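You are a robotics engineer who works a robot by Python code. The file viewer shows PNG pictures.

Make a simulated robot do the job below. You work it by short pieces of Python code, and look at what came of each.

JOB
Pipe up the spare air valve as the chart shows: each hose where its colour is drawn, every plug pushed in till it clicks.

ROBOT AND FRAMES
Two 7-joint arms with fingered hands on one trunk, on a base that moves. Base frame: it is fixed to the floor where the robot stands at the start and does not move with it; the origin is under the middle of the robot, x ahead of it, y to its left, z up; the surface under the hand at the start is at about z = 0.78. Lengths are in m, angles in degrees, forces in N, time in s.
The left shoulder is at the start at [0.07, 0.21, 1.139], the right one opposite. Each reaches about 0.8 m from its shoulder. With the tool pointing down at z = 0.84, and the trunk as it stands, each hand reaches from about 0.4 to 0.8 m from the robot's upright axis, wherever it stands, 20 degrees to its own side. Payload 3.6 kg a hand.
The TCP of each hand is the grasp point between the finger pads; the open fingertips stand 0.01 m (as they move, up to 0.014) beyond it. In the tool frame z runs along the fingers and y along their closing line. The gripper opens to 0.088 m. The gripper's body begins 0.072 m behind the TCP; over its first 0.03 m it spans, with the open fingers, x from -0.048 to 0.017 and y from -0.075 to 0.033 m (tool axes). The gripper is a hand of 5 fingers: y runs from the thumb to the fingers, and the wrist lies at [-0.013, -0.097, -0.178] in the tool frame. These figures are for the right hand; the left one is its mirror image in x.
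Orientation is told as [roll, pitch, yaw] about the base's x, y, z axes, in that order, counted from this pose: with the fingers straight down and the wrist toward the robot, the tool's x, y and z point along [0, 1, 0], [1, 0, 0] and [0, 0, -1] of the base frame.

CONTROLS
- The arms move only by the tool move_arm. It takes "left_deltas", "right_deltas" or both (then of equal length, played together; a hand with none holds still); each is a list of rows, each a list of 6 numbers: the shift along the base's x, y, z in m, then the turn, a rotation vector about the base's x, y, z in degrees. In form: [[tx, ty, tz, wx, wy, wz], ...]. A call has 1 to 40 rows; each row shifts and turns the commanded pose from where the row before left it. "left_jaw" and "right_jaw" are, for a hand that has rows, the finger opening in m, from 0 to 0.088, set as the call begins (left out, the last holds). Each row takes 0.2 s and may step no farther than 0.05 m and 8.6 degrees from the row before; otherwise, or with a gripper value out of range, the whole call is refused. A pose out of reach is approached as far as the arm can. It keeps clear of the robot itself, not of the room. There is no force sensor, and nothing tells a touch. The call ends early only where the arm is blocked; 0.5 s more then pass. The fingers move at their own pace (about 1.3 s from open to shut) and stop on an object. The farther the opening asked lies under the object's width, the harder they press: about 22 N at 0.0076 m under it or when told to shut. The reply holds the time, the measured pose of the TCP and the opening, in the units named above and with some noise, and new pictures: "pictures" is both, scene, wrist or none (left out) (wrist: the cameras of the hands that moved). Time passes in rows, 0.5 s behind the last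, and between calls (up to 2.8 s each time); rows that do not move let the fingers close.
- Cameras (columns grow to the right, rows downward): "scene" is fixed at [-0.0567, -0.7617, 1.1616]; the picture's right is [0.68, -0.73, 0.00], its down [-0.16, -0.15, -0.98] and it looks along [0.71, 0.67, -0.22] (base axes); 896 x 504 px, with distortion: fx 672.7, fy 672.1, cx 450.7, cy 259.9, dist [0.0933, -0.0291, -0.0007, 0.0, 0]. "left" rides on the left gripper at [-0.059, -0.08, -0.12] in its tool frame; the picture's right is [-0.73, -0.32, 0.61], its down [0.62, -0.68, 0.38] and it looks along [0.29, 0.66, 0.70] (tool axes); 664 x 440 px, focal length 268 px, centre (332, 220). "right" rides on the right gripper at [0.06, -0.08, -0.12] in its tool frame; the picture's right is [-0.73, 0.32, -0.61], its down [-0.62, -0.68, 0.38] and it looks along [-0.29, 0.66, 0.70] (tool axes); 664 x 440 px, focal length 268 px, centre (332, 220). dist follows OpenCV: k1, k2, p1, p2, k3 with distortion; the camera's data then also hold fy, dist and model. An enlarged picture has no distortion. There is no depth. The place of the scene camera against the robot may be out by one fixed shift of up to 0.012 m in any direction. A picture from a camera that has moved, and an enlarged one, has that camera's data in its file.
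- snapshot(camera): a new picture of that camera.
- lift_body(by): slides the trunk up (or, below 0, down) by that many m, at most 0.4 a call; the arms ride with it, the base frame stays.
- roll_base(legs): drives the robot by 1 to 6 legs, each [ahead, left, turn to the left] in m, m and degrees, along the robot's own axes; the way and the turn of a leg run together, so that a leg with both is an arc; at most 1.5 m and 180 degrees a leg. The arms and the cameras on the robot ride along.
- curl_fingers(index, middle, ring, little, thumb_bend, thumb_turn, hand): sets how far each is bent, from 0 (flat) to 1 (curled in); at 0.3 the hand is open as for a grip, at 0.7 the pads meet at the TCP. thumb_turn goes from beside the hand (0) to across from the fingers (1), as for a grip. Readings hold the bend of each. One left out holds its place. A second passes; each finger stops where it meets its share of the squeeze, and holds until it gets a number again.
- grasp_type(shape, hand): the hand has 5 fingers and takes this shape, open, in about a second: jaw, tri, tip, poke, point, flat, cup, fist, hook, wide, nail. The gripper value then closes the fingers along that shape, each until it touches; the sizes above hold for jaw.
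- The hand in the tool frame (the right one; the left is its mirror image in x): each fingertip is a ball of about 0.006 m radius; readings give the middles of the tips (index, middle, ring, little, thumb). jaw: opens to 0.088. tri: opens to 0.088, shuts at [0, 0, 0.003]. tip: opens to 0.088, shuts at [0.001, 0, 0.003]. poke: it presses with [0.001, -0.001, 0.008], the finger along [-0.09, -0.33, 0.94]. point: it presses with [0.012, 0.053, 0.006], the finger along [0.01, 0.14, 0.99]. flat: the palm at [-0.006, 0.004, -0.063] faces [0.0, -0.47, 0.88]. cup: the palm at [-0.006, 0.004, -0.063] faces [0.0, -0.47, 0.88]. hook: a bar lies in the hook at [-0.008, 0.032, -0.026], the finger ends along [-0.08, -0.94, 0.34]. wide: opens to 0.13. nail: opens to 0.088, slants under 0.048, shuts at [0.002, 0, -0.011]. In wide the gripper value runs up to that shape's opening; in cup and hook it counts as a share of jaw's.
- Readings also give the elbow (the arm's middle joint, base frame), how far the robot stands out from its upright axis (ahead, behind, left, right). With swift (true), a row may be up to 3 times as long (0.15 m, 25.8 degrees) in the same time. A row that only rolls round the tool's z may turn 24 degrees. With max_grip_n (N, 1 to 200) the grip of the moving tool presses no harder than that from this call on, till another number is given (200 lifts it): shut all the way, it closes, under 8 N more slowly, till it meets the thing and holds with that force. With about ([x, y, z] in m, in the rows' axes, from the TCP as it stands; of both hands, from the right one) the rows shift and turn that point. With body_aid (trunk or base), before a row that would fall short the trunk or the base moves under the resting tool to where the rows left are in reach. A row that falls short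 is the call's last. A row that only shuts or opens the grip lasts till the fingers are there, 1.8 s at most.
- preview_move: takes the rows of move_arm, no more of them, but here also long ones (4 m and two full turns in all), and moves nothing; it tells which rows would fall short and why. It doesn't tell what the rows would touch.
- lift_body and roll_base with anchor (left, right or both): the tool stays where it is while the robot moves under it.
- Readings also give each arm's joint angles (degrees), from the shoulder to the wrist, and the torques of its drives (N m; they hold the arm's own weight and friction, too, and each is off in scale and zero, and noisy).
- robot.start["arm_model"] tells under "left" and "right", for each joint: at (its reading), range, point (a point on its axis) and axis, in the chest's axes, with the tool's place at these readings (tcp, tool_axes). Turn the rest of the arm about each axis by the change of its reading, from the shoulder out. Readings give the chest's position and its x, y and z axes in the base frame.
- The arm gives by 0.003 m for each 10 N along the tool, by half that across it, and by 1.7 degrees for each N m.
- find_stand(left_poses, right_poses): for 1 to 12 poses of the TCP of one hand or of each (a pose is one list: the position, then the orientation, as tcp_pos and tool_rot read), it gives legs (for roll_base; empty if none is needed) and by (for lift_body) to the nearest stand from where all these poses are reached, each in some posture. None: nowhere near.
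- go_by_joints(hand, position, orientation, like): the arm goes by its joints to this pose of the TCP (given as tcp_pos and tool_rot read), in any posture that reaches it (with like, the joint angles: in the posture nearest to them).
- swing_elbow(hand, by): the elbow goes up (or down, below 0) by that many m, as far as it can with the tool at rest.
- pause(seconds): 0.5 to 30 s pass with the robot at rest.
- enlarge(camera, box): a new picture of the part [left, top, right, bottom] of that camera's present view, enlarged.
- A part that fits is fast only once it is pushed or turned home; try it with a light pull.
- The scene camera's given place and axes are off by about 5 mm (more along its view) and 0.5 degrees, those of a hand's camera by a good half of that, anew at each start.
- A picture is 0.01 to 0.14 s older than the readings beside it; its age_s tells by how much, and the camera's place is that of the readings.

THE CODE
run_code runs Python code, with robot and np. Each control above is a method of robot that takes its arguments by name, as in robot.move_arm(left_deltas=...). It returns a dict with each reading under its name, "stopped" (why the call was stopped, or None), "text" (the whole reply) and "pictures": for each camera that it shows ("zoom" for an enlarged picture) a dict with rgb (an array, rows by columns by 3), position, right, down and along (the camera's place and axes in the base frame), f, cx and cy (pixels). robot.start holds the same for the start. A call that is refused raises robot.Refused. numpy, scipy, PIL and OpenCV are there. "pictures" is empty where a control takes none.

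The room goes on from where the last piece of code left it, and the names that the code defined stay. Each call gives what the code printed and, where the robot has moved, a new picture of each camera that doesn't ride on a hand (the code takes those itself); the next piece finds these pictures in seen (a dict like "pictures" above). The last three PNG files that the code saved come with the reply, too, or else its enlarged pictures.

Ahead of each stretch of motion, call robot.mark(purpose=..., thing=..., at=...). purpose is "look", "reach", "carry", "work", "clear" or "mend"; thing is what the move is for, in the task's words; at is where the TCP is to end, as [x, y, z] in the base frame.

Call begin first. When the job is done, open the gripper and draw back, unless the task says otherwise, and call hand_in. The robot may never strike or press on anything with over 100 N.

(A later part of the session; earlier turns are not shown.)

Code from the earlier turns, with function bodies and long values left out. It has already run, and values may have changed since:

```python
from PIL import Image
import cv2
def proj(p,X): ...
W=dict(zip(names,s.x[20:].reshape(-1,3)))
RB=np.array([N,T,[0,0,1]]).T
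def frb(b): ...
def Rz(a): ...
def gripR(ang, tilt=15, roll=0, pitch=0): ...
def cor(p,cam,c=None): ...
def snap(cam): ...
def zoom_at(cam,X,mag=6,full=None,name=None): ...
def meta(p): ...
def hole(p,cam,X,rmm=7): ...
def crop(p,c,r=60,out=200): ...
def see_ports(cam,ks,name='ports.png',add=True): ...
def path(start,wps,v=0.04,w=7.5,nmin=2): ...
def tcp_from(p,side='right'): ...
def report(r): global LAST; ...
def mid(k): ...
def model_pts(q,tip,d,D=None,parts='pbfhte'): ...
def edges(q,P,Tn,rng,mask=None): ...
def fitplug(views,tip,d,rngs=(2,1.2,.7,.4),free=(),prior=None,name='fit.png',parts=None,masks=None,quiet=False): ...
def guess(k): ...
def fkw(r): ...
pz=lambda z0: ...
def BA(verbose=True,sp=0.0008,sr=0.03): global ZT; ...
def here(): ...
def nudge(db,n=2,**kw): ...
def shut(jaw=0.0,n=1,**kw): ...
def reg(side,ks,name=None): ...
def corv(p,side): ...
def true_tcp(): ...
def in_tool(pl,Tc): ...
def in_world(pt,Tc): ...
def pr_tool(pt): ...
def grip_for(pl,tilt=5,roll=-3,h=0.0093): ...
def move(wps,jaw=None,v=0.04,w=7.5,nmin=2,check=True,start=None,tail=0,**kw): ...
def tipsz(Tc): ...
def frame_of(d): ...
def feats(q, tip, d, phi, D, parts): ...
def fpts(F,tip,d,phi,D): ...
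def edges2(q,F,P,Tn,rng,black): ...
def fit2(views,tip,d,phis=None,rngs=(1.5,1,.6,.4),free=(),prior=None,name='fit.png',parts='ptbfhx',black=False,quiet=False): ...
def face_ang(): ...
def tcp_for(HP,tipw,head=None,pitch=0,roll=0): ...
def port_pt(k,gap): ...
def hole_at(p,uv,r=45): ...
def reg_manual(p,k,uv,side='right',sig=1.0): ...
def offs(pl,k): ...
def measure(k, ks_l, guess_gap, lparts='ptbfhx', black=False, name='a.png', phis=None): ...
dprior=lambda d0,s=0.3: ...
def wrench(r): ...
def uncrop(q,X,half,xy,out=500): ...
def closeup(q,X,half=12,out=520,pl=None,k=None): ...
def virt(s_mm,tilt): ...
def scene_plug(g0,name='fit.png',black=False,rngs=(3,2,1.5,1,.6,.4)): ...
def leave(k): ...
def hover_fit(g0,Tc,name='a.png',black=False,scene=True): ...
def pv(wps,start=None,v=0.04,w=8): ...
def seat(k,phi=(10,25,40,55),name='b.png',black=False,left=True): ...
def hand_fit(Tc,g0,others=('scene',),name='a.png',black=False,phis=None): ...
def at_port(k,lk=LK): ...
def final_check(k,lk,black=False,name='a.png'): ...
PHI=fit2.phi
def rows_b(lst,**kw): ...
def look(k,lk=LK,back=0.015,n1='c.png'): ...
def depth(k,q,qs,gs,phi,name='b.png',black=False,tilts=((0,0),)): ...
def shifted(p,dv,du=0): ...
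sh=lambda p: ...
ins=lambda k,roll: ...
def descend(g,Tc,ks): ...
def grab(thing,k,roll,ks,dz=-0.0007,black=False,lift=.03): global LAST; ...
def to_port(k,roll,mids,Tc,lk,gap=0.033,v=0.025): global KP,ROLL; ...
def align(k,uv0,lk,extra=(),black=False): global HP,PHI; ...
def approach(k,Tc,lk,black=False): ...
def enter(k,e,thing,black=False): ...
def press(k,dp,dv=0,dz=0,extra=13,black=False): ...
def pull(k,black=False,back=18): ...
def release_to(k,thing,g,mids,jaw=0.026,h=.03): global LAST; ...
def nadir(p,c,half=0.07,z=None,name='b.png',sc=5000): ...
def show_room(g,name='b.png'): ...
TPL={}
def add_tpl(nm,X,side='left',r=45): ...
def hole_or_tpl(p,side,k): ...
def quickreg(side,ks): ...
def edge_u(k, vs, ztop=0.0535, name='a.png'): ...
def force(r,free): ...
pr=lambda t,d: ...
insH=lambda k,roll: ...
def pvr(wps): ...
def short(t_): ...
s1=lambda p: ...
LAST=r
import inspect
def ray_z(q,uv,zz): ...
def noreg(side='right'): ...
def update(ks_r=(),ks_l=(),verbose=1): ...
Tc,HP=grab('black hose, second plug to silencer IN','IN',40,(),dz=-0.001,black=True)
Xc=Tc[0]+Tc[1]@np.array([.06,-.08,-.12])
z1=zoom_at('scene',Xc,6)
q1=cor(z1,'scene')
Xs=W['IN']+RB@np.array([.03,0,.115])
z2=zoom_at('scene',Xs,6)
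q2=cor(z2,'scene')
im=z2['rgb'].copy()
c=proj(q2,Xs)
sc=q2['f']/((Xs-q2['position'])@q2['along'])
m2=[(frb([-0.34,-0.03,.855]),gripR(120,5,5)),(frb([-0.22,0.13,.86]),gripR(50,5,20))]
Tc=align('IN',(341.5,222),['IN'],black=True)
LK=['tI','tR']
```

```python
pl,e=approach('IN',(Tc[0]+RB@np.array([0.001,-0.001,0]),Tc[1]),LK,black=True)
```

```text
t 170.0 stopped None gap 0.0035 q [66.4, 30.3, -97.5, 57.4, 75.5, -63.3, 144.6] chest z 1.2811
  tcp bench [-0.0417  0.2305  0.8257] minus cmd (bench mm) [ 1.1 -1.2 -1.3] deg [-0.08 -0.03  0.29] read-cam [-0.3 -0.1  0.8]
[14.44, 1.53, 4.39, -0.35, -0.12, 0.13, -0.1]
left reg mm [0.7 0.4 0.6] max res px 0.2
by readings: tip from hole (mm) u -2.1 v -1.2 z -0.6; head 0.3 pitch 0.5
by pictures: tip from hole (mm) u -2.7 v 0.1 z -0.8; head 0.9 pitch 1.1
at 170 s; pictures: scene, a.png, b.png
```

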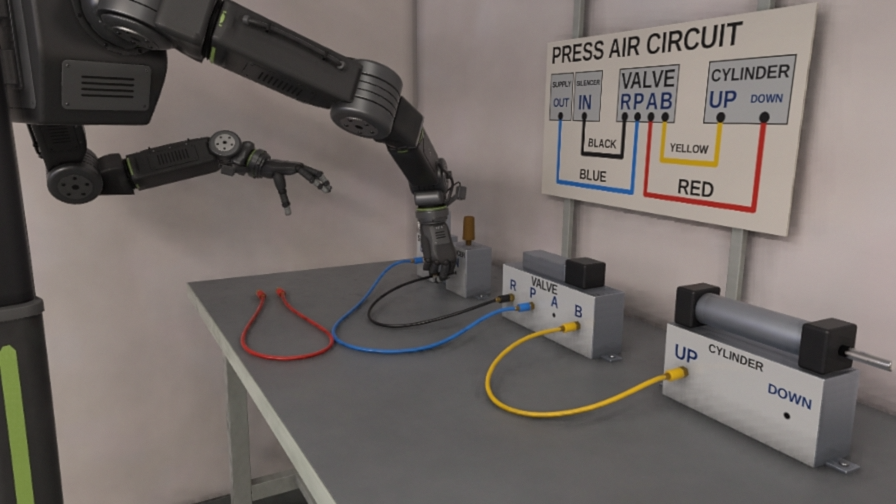

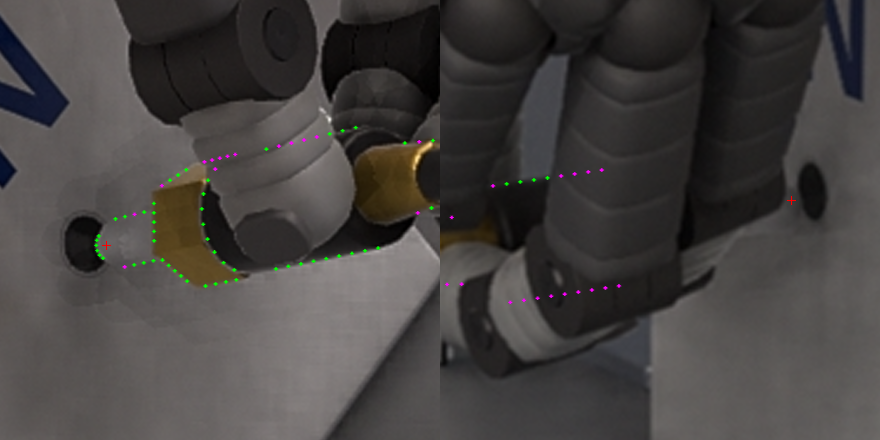

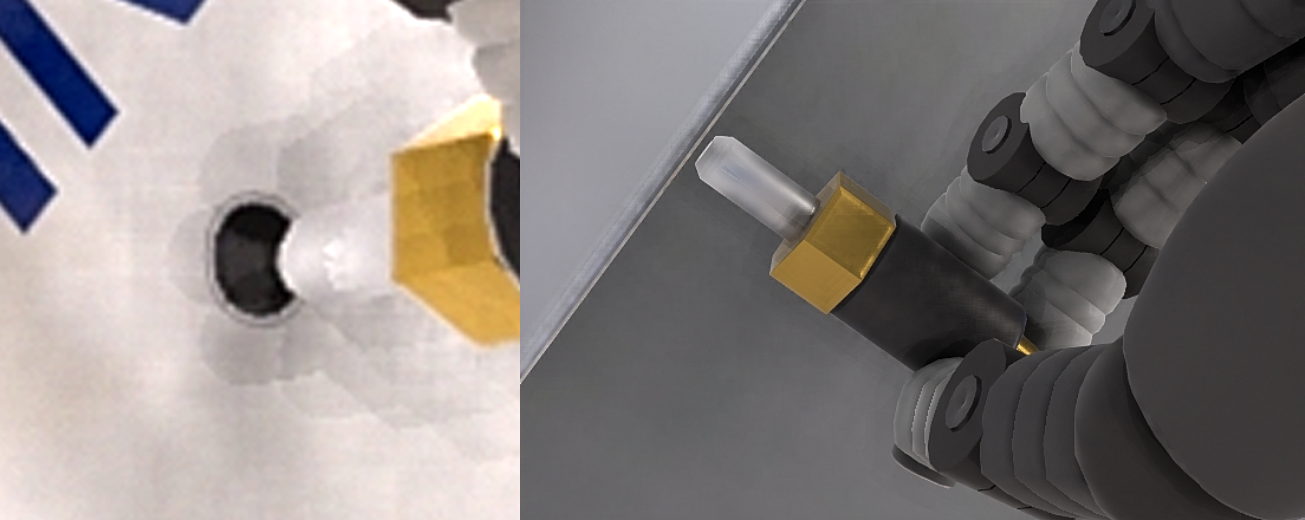

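```python
dp=enter('IN',[-2.5,-0.4,-0.8],'black hose plug into silencer IN',black=True)
```

```text
t 171.4 stopped None gap 0.0034 q [66.4, 28.9, -96.8, 53.9, 76.4, -63.5, 142.1] chest z 1.28
  tcp bench [-0.0359  0.232   0.8279] minus cmd (bench mm) [-2.1 -0.2  0.2] deg [-0.06  0.07  0.3 ] read-cam [ 1.  -1.1 -0.2]
  read moved [7.4 0.9 1.2] asked [9.  0.4 0.8] torques [16.37, 1.95, 5.13, -1.23, -0.56, 0.75, 0.03] tips [[0.0075, 0.0073, 0.0041], [-0.0068, 0.0042, 0.0043]] [-0.0005, -0.0146, 0.0035]
left reg mm [0.8 0.4 0.7] max res px 0.2
tip from hole (mm) u 4.5 v 0.1 z 0.2; head 1.3 pitch 0.3
   phi 43 points 69
in tool: tip mm [38.9 -3.1  7.7] tilt 5.6 yaw -1.2
at 171 s; pictures: scene, c.png, b.png
```

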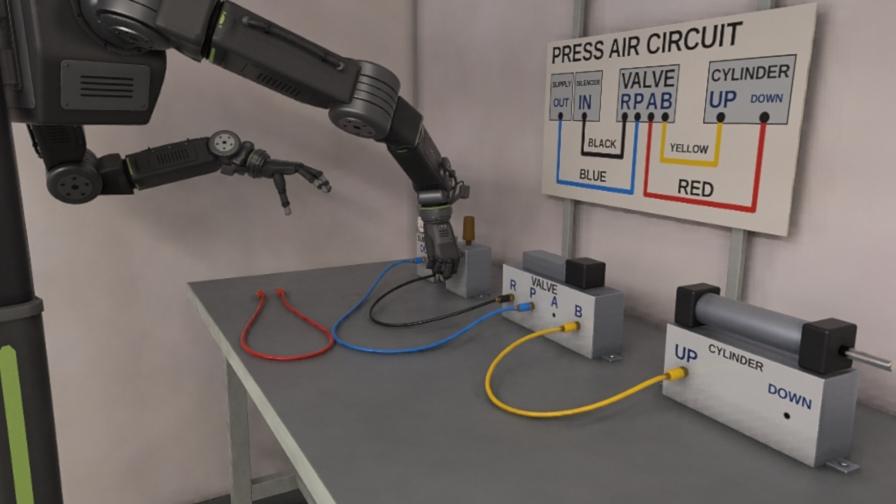

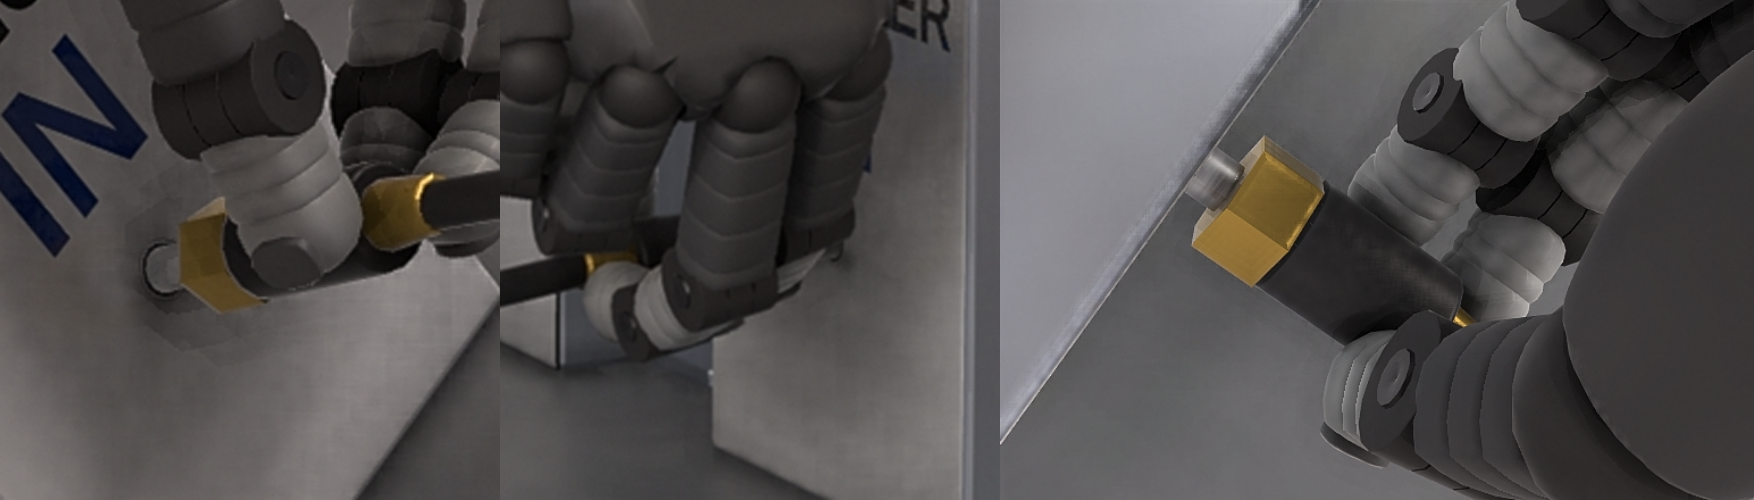

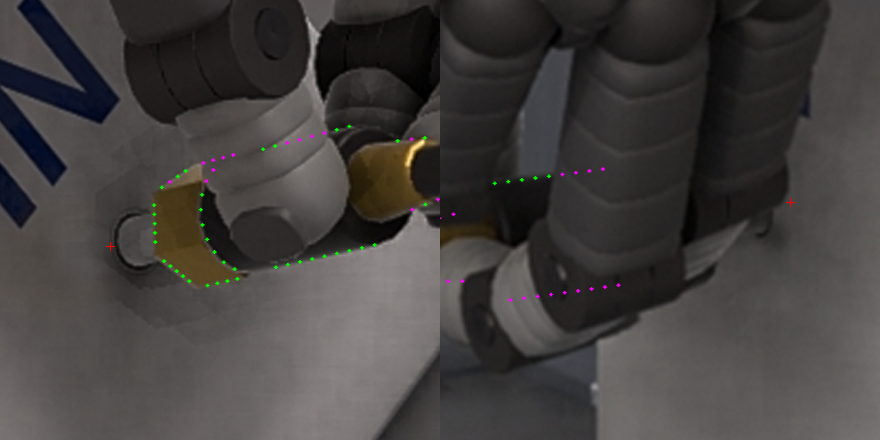

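```python
dp,H=press('IN',dp,dv=0.8,dz=0.8,extra=12,black=True)
```

```text
t 173.8 stopped None gap 0.0018 q [65.8, 24.1, -94.9, 43.2, 78.8, -64.1, 135.3] chest z 1.2791
  tcp bench [-0.0216  0.2311  0.8273] minus cmd (bench mm) [-9.3 -2.6 -1.3] deg [-0.28  0.56  0.15] read-cam [0.2 0.6 0.3]
  read moved [12.9  0.4 -0.1] asked [21.5  1.4  0.8] torques [30.68, 4.95, 7.64, -4.1, -3.01, 5.24, 0.73] tips [[0.0062, 0.0074, 0.0035], [-0.0082, 0.0038, 0.0036]] [-0.003, -0.0118, 0.0033]
left reg mm [-0.7  0.1 -0.4] max res px 0.3
tip from hole (mm) u 14.3 v 0.1 z 0.4; head 1.1 pitch 0.9
   phi 44 points 67
in tool: tip mm [35.5 -3.6  6.8] tilt 4.7 yaw -1.8
at 174 s; pictures: scene, c.png, b.png
```

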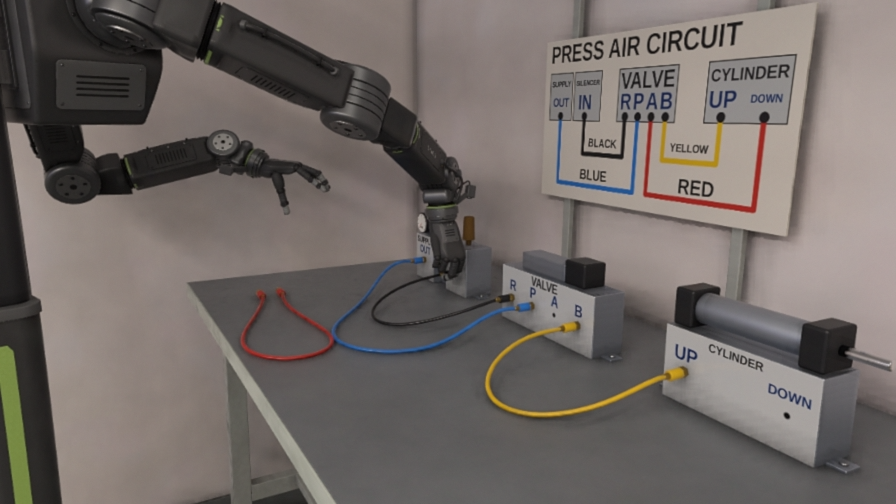

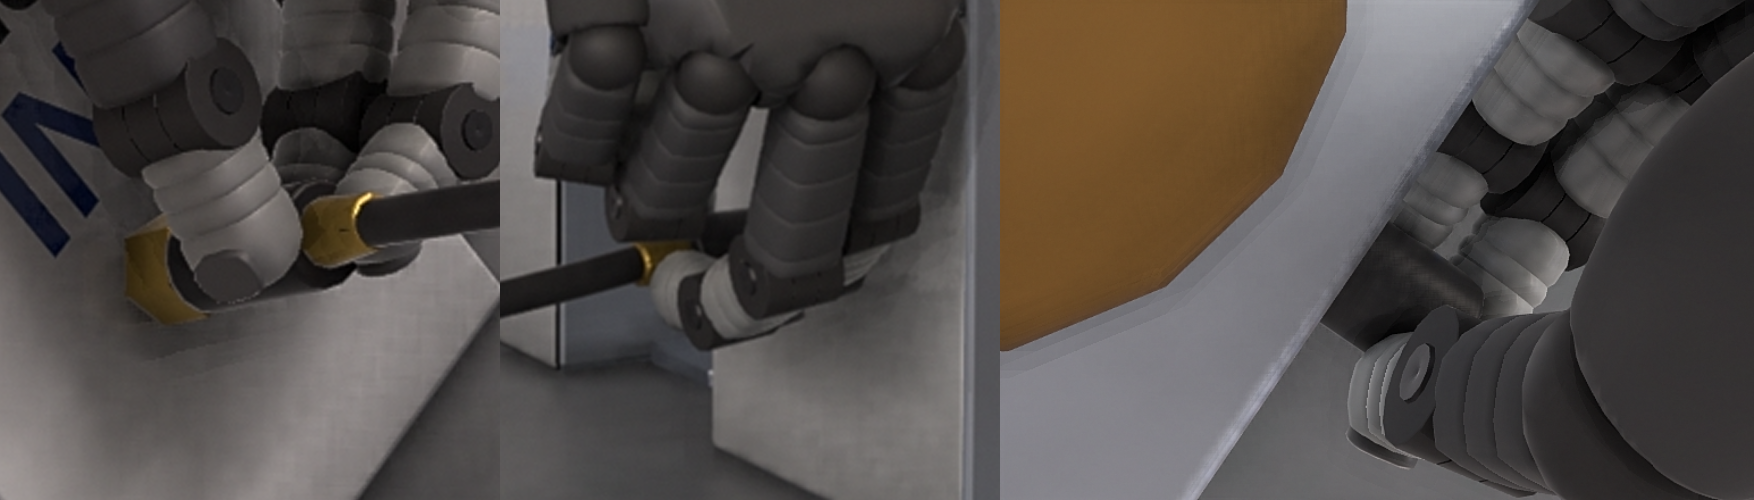

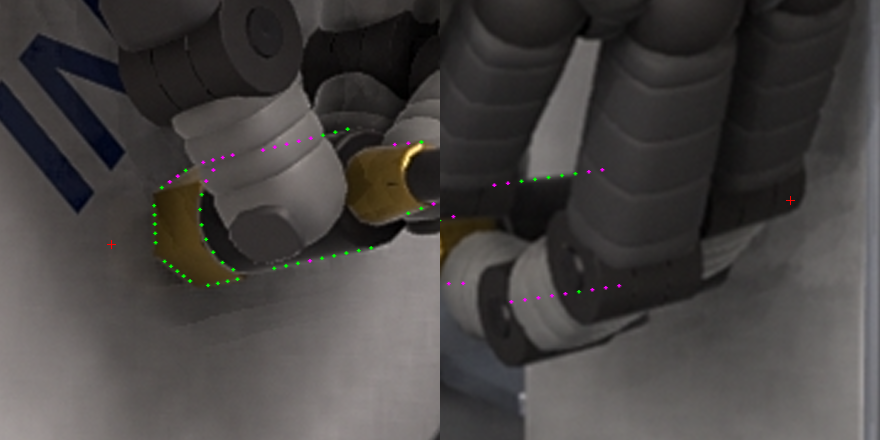

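```python
dp=pull('IN',black=True,back=16)
```

```text
t 175.0 stopped None gap 0.0013 q [67.2, 27.4, -97.9, 50.6, 78.3, -63.1, 140.8] chest z 1.2782
  tcp bench [-0.0243  0.2322  0.8279] minus cmd (bench mm) [ 4.1 -1.5 -0.6] deg [-0.06  0.08 -0.28] read-cam [ 1.2 -0.4  0.3]
  read moved [-1.4  0.5  0.6] asked [-16.   0.   0.] torques [14.11, -0.28, 3.72, 1.38, 0.78, -0.08, -0.25] tips [[0.0072, 0.0078, 0.0044], [-0.0068, 0.0051, 0.004]] [-0.0014, -0.0121, 0.003]
left reg mm [-0.4  0.8  0.9] max res px 0.3
tip from hole (mm) u 14.1 v 0.2 z 0.5; head 1.0 pitch 1.0
   phi 44 points 70
in tool: tip mm [36.9 -2.9  7.5] tilt 5.2 yaw -1.9
at 175 s; pictures: scene, c.png, b.png
```

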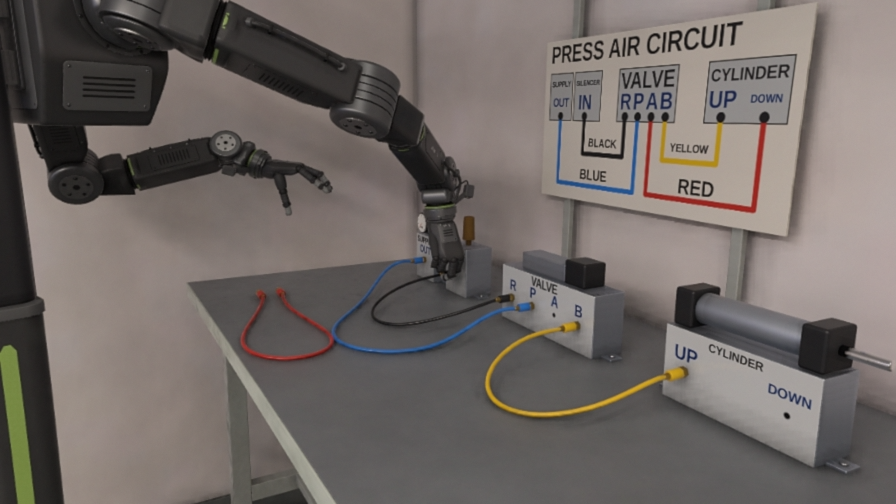

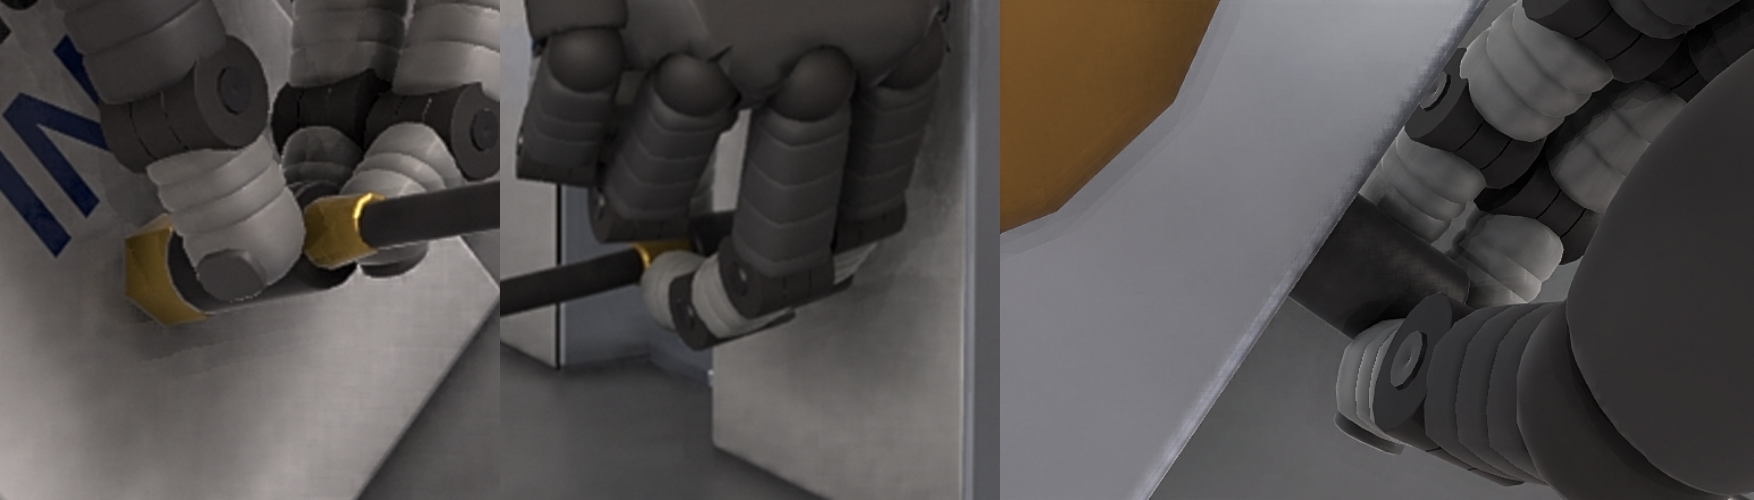

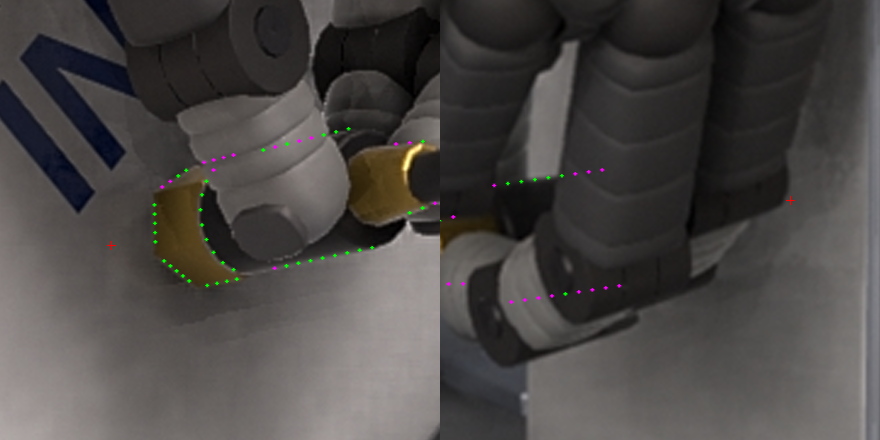

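```python
free=[14.44, 1.53, 4.39, -0.35, -0.12, 0.13, -0.1]
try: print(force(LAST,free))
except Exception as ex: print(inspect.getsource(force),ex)
dp=pull('IN',black=True,back=4)
try: print(force(LAST,free))
except Exception as ex: print(ex)
```

```text
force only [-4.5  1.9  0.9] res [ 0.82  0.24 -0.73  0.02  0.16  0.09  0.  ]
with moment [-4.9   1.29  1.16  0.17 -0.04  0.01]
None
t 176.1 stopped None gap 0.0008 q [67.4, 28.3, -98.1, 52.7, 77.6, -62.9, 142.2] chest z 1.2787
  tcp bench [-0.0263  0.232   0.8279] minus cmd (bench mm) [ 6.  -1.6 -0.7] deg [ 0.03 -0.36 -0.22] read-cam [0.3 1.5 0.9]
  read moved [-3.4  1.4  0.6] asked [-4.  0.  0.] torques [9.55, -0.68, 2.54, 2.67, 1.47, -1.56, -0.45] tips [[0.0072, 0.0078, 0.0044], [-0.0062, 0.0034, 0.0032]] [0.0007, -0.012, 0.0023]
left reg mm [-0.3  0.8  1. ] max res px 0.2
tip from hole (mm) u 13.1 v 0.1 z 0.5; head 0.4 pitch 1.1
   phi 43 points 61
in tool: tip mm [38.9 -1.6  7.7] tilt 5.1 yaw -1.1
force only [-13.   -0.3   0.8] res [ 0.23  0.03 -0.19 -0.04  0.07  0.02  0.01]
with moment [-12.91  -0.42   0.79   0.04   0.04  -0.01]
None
at 176 s; pictures: scene, c.png, b.png
```

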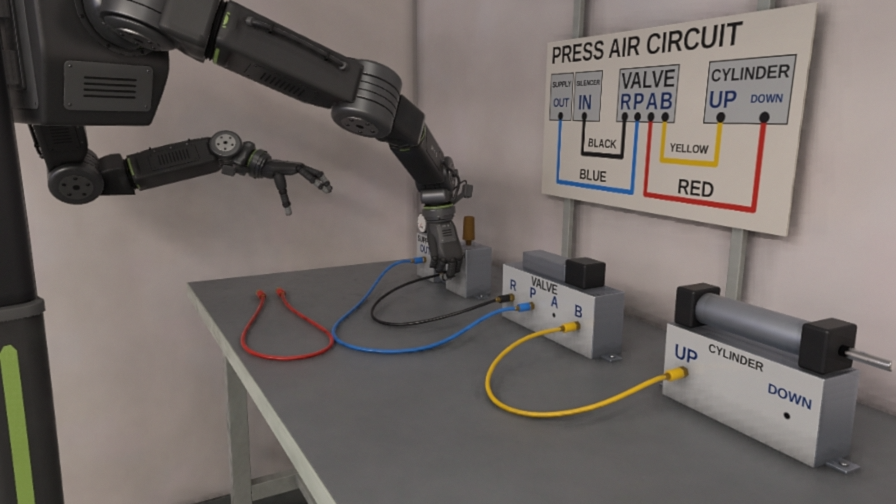

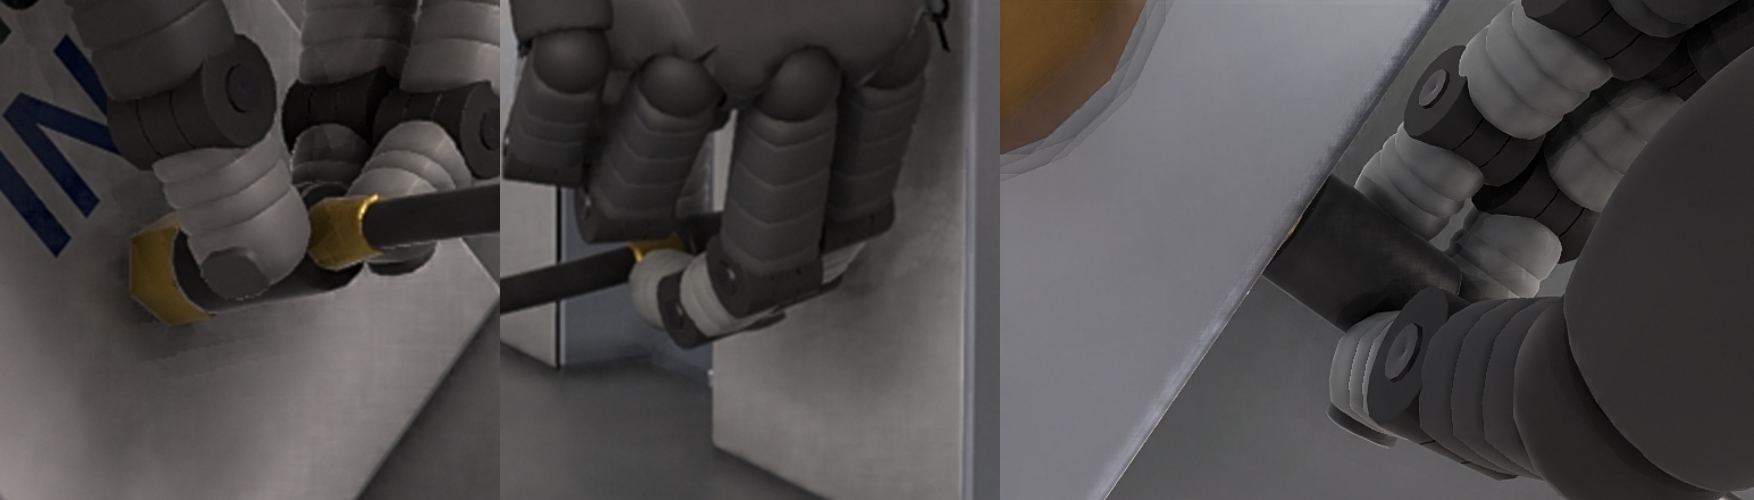

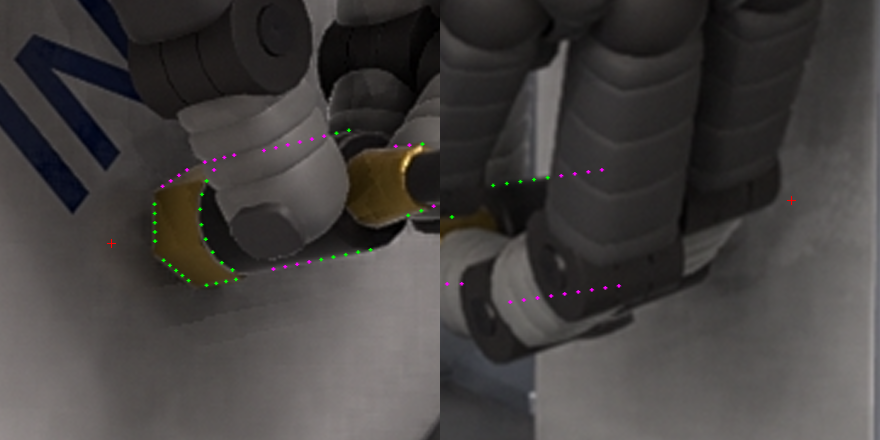

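```python
r=rows_b([[3,0,0],[3,0,0]]); force(r,free)
q,qs,zr=look('IN',LK); pl,dp=depth('IN',q,qs,[11,13,14],[PHI],black=True)
```

```text
t 176.9 stopped None gap 0.0008 q [67.2, 27.4, -97.7, 50.7, 78.2, -63.1, 140.7] chest z 1.2779
  tcp bench [-0.0267  0.2324  0.8286] minus cmd (bench mm) [-0.4 -1.2  0.1] deg [-0.05 -0.05 -0.04] read-cam [1.1 0.9 0.3]
  read moved [0.5 0.1 0.1] asked [6 0 0] torques [14.42, 0.61, 4.26, 0.48, 0.27, -0.11, -0.16] tips [[0.0072, 0.0078, 0.0044], [-0.0062, 0.0034, 0.0032]] [-0.0014, -0.0124, 0.0028]
force only [-2.7  0.5  1.5] res [ 0.27 -0.1  -0.23  0.01  0.03  0.    0.02]
with moment [-2.72  0.62  1.47 -0.04 -0.   -0.02]
left reg mm [0.5 0.2 0.4] max res px 0.2
tip from hole (mm) u 12.8 v 0.1 z 0.4; head 0.2 pitch 0.8
   phi 43 points 67
at 177 s; pictures: scene, c.png, b.png
```

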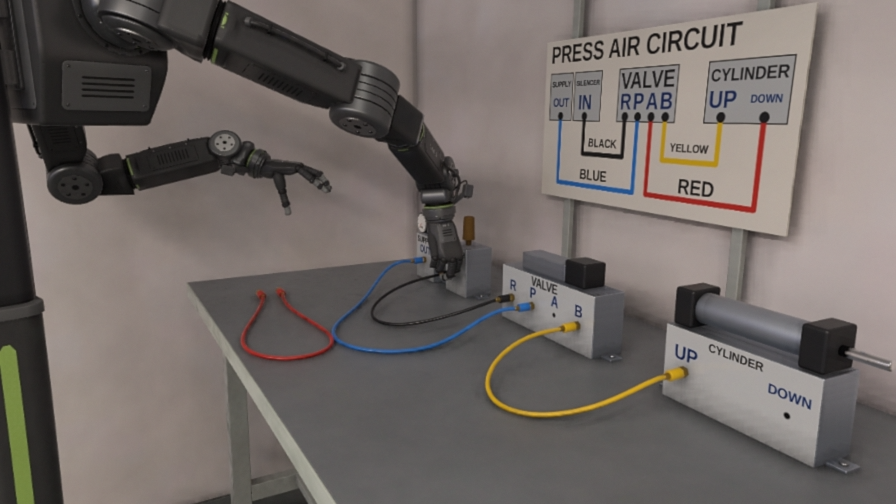

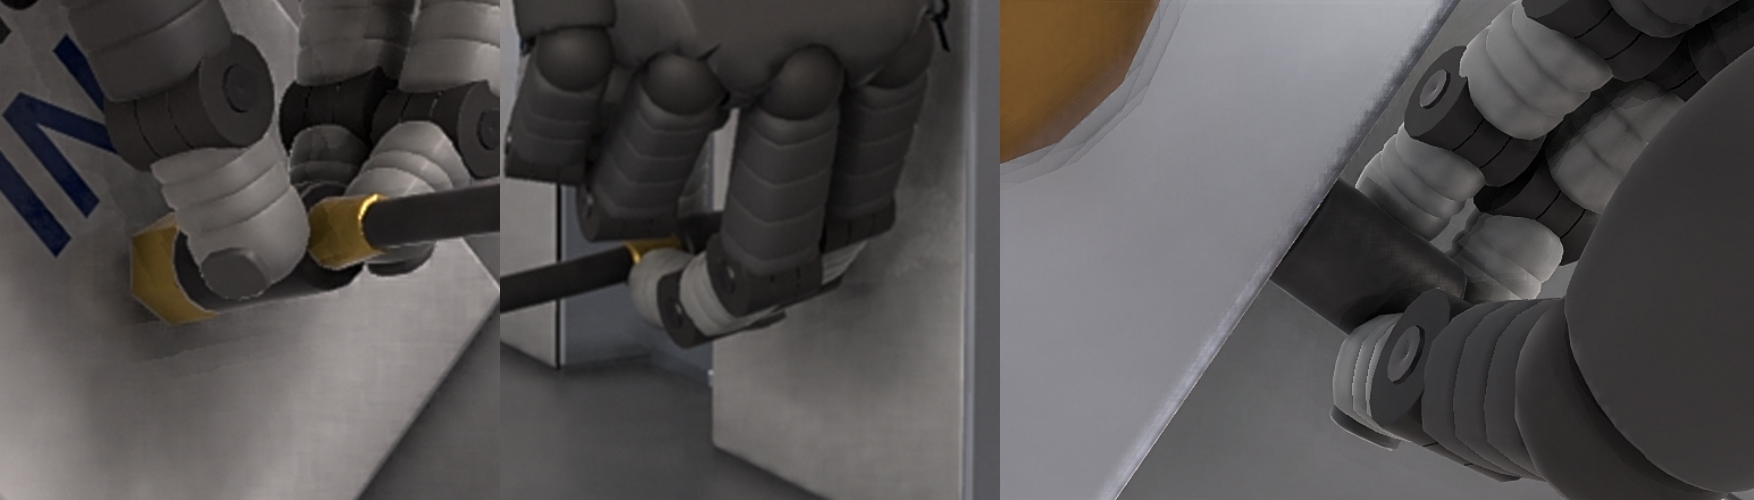

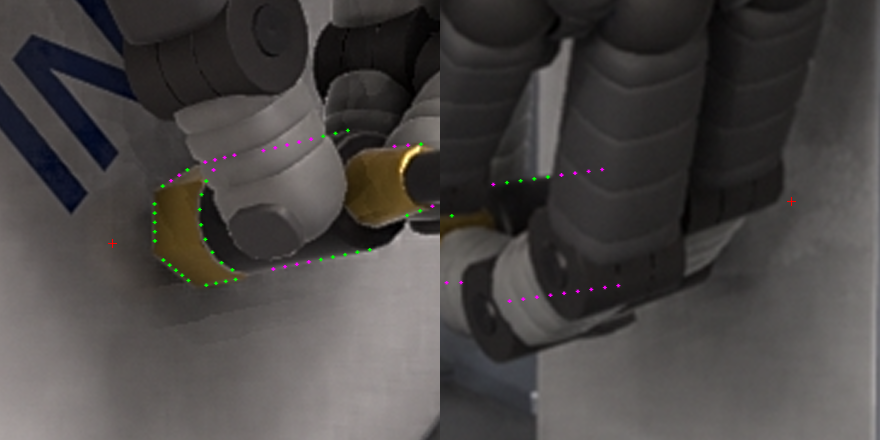

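```python
r=rows_b([[2,0,0],[2,0,0]]); force(r,free)
q,qs,zr=look('IN',LK); pl,dp=depth('IN',q,qs,[11,13,14],[PHI],black=True)
```

```text
t 177.8 stopped None gap 0.0 q [66.9, 26.2, -97.2, 48.0, 79.0, -63.4, 138.6] chest z 1.2795
  tcp bench [-0.0249  0.2331  0.827 ] minus cmd (bench mm) [-2.5 -0.5 -1.5] deg [-0.14  0.43  0.07] read-cam [ 0.2 -1.9  0.4]
  read moved [ 1.9 -2.2 -1.5] asked [4 0 0] torques [20.02, 1.49, 5.68, -1.71, -0.86, 1.69, 0.07] tips [[0.0072, 0.0094, 0.0037], [-0.0083, 0.0043, 0.0044]] [-0.0013, -0.0109, 0.0027]
force only [8.6 2.  1.7] res [ 0.7  -0.36 -0.61 -0.08  0.01  0.03 -0.05]
with moment [ 9.28  2.47  1.4  -0.12  0.1   0.05]
left reg mm [0.5 0.3 0.4] max res px 0.1
tip from hole (mm) u 13.3 v 0.0 z 0.4; head 0.2 pitch 2.4
   phi 40 points 66
at 178 s; pictures: scene, c.png, b.png
```

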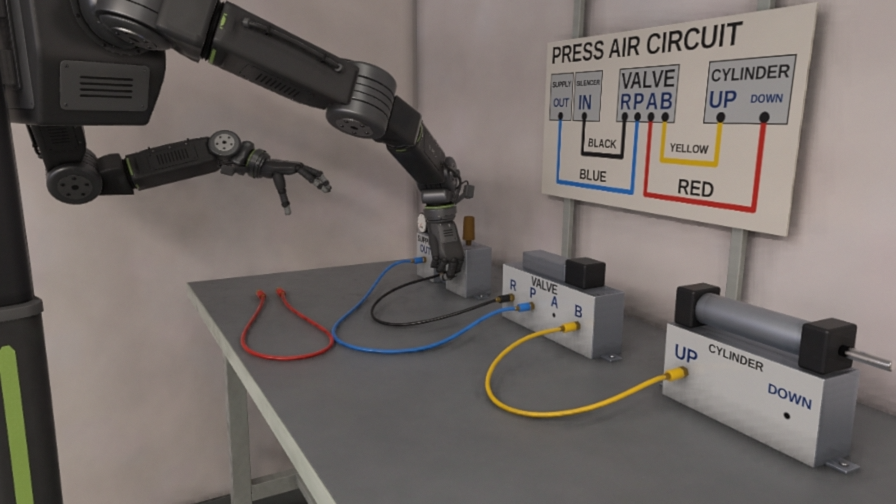

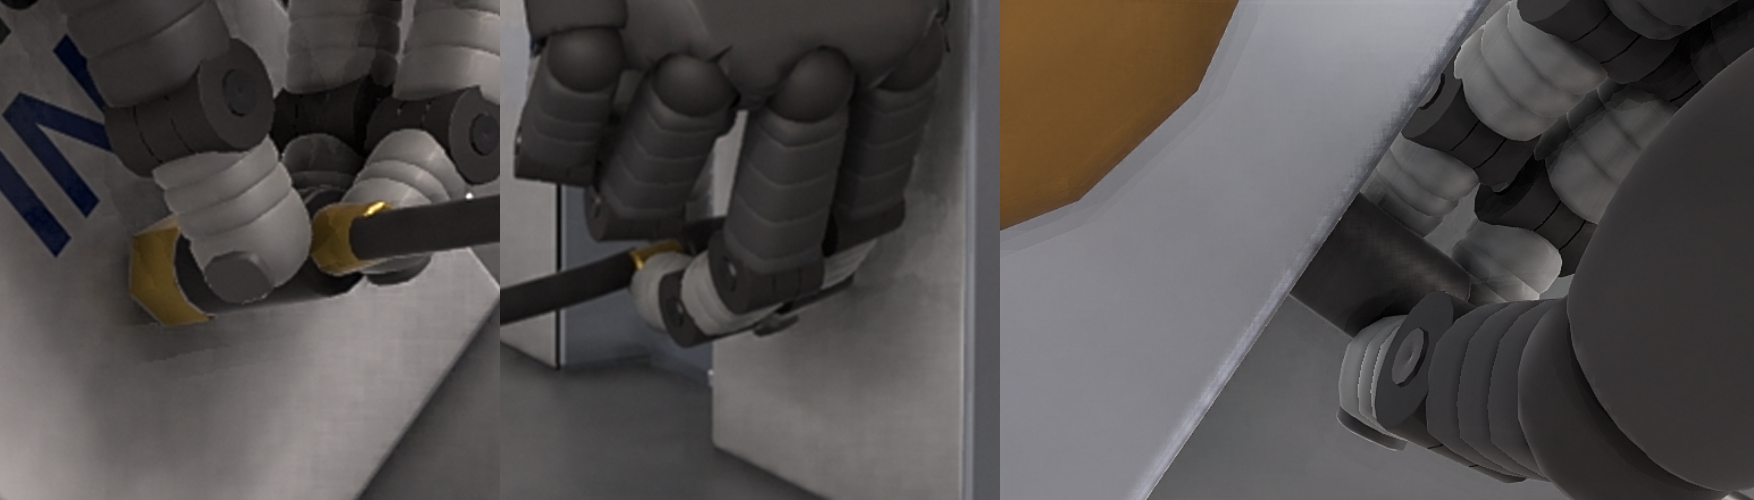

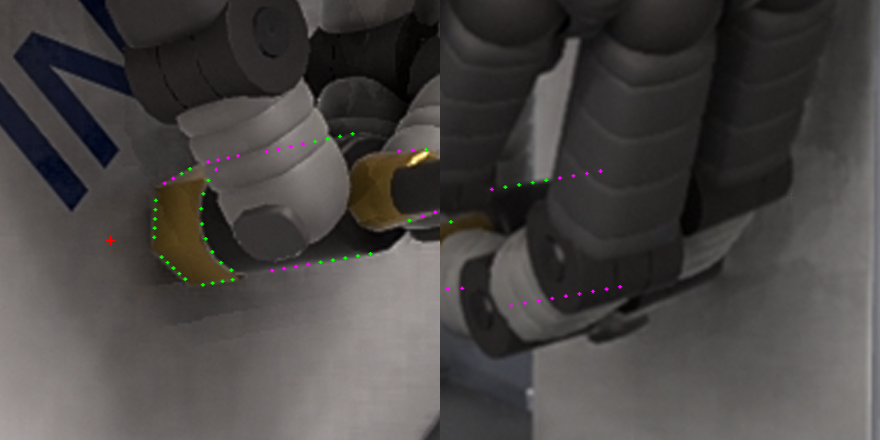

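```python
r=rows_b([[2.5,0,0.5],[2.5,0,0.5],[2,0,0],[1.5,0,0],[0,0,0]]); force(r,free)
q,qs,zr=look('IN',LK); pl,dp=depth('IN',q,qs,[11,13,14],[PHI],black=True)
```

```text
t 179.2 stopped None gap 0.0 q [66.7, 24.5, -96.6, 44.2, 79.9, -63.8, 136.0] chest z 1.2785
  tcp bench [-0.0215  0.232   0.8288] minus cmd (bench mm) [-7.7 -1.6 -0.7] deg [-0.29  0.66  0.14] read-cam [0.7 0.6 0.6]
  read moved [3.  1.3 2. ] asked [8.5 0.  1. ] torques [26.96, 3.53, 7.13, -4.01, -2.38, 4.26, 0.54] tips [[0.0072, 0.0094, 0.0037], [-0.0083, 0.0043, 0.0044]] [-0.0037, -0.0108, 0.0021]
force only [24.4  3.8  1. ] res [ 1.04 -0.17 -1.04  0.4  -0.05  0.04 -0.01]
with moment [23.09  4.    1.69 -0.17 -0.33  0.  ]
left reg mm [-0.2  0.2  0.9] max res px 0.2
tip from hole (mm) u 14.4 v 0.0 z 0.2; head 0.9 pitch 0.3
   phi 41 points 62
at 179 s; pictures: scene, c.png, b.png
```

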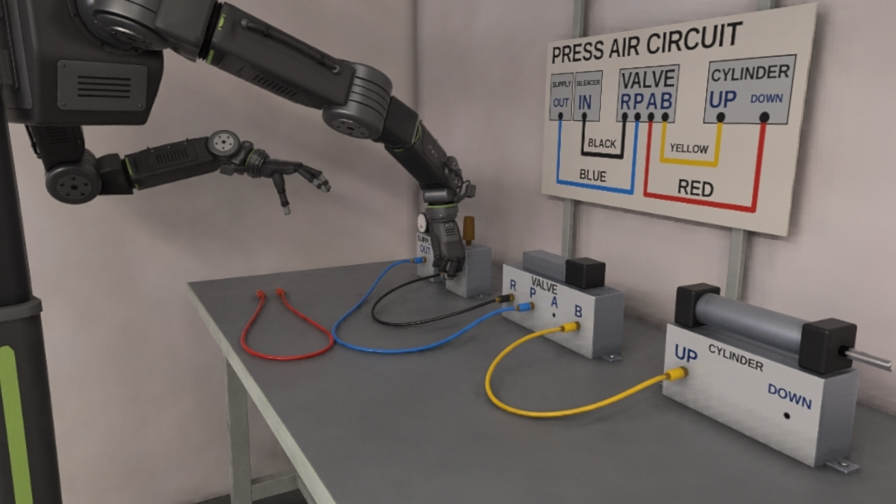

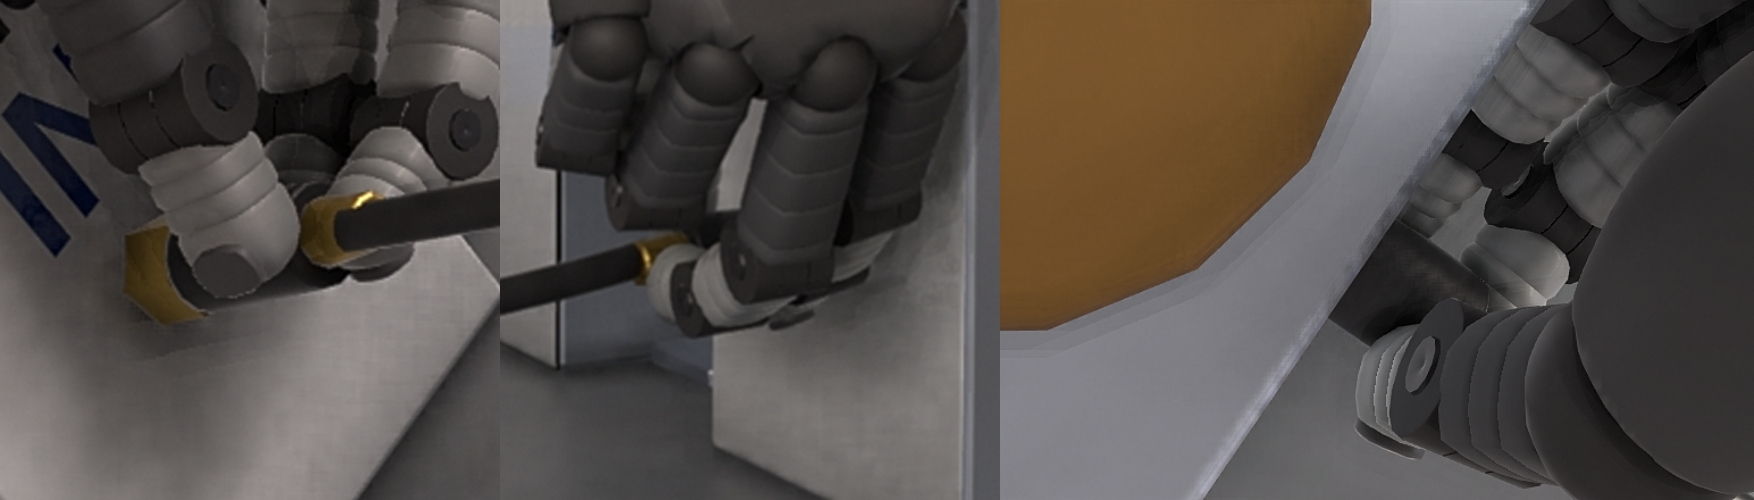

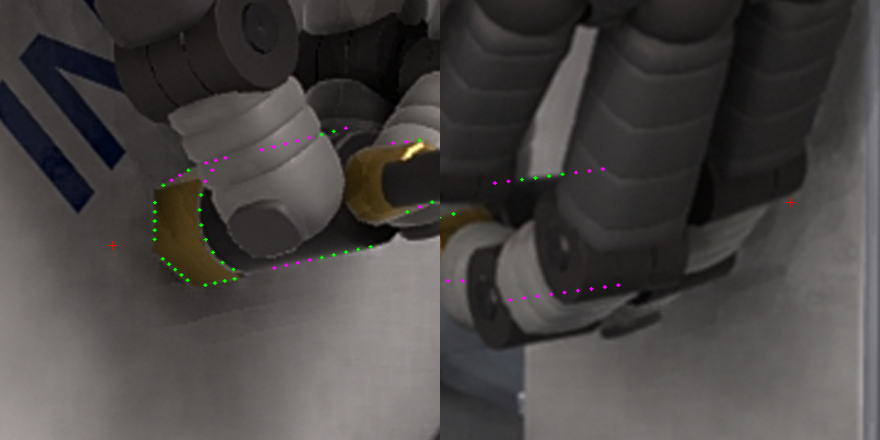

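```python
r=rows_b([[-5,0,0],[-5,0,0],[-4,0,0],[-4,0,0],[-2.5,0,0]]); force(r,free)
q,qs,zr=look('IN',LK); pl,dp=depth('IN',q,qs,[9,11,13,14],[PHI],black=True); pr_tool(in_tool(pl,here()))
```

```text
t 180.8 stopped None gap 0.0 q [67.0, 29.2, -97.5, 55.1, 76.6, -63.5, 143.4] chest z 1.279
  tcp bench [-0.0341  0.2329  0.831 ] minus cmd (bench mm) [ 0.2 -0.7  1.4] deg [-0.   -0.03 -0.  ] read-cam [-0.7 -0.4 -0.7]
  read moved [-13.6  -0.4   0.9] asked [-20.5   0.    0. ] torques [14.52, 0.6, 4.59, 0.08, 0.1, 0.08, -0.15] tips [[0.0085, 0.0086, 0.0052], [-0.0084, 0.0035, 0.0049]] [-0.0021, -0.0111, 0.0022]
force only [-1.3  0.7  0.9] res [ 0.04 -0.26 -0.   -0.13 -0.   -0.02 -0.01]
with moment [-0.55  1.13  0.55 -0.1   0.14  0.  ]
left reg mm [-0.7 -0.8  0.3] max res px 0.1
tip from hole (mm) u 12.4 v 0.3 z 0.4; head 2.2 pitch 1.1
   phi 21 points 25
in tool: tip mm [46.1 -1.2 10.3] tilt 5.7 yaw -2.7
at 181 s; pictures: scene, c.png, b.png
```

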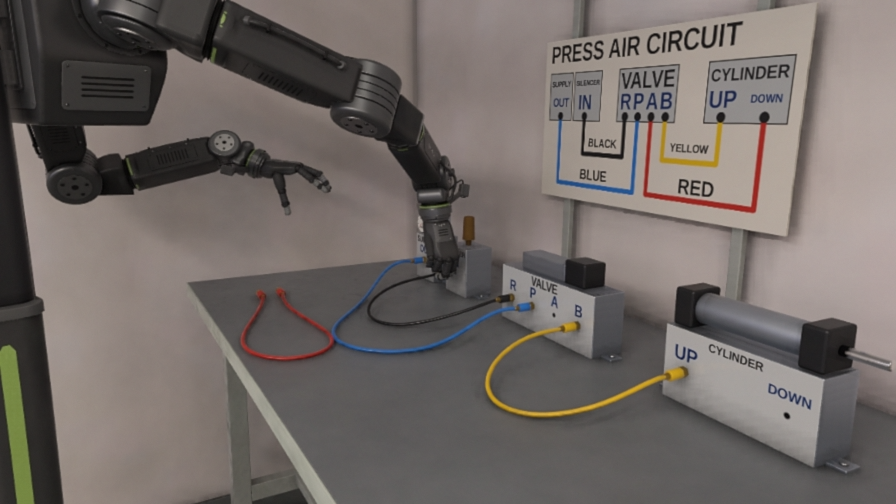

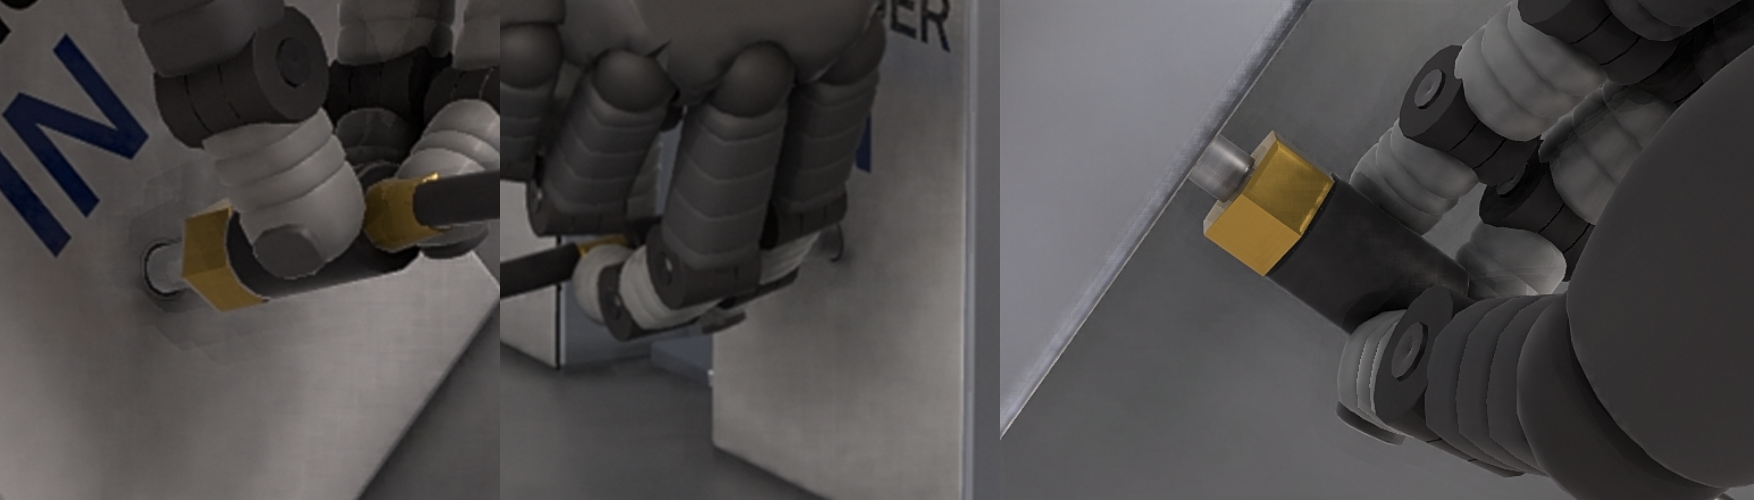

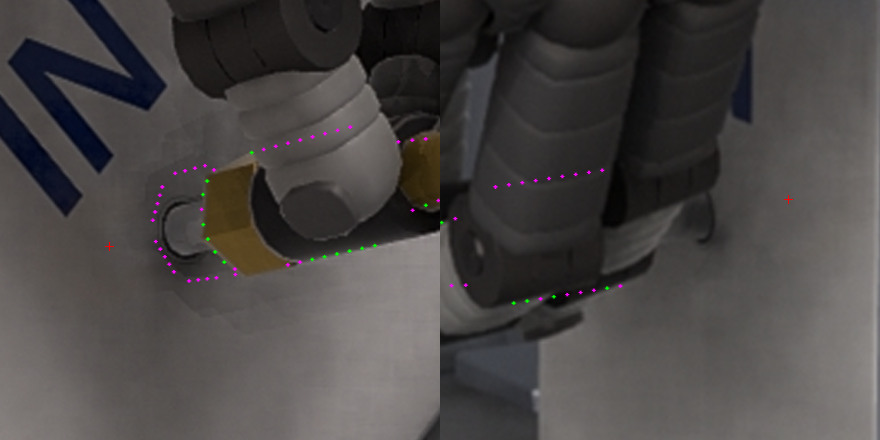

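```python
pl,dp=depth('IN',q,qs,[2,3.5,5],[PHI,PHI-10],black=True); Th=here(); H=in_tool(pl,Th); pr_tool(H)
Tn=noreg(); H2,pl2=hand_fit(Tn,H,others=(),black=True,name='a.png')
print(LAST['right_fingertips'])
```

```text
tip from hole (mm) u 3.6 v -0.0 z 0.1; head 0.2 pitch -0.5
   phi 38 points 67
in tool: tip mm [37.3 -0.7  9.5] tilt 5.9 yaw -0.0
tip [0.0027 0.2363 0.8204] head 0.4 pitch -5.3 phi 37 score 0.32 {} sd [0.1  0.04 0.54 0.1  0.36]
in tool: tip mm [35.9  2.4 14. ] tilt 10.1 yaw 2.5
[[0.0085, 0.0086, 0.0052], [-0.0084, 0.0035, 0.0049], [-0.0208, -0.0028, -0.0553], [-0.0314, -0.005, -0.0596], [-0.0021, -0.0111, 0.0022]]
at 181 s; pictures: b.png, a.png
```

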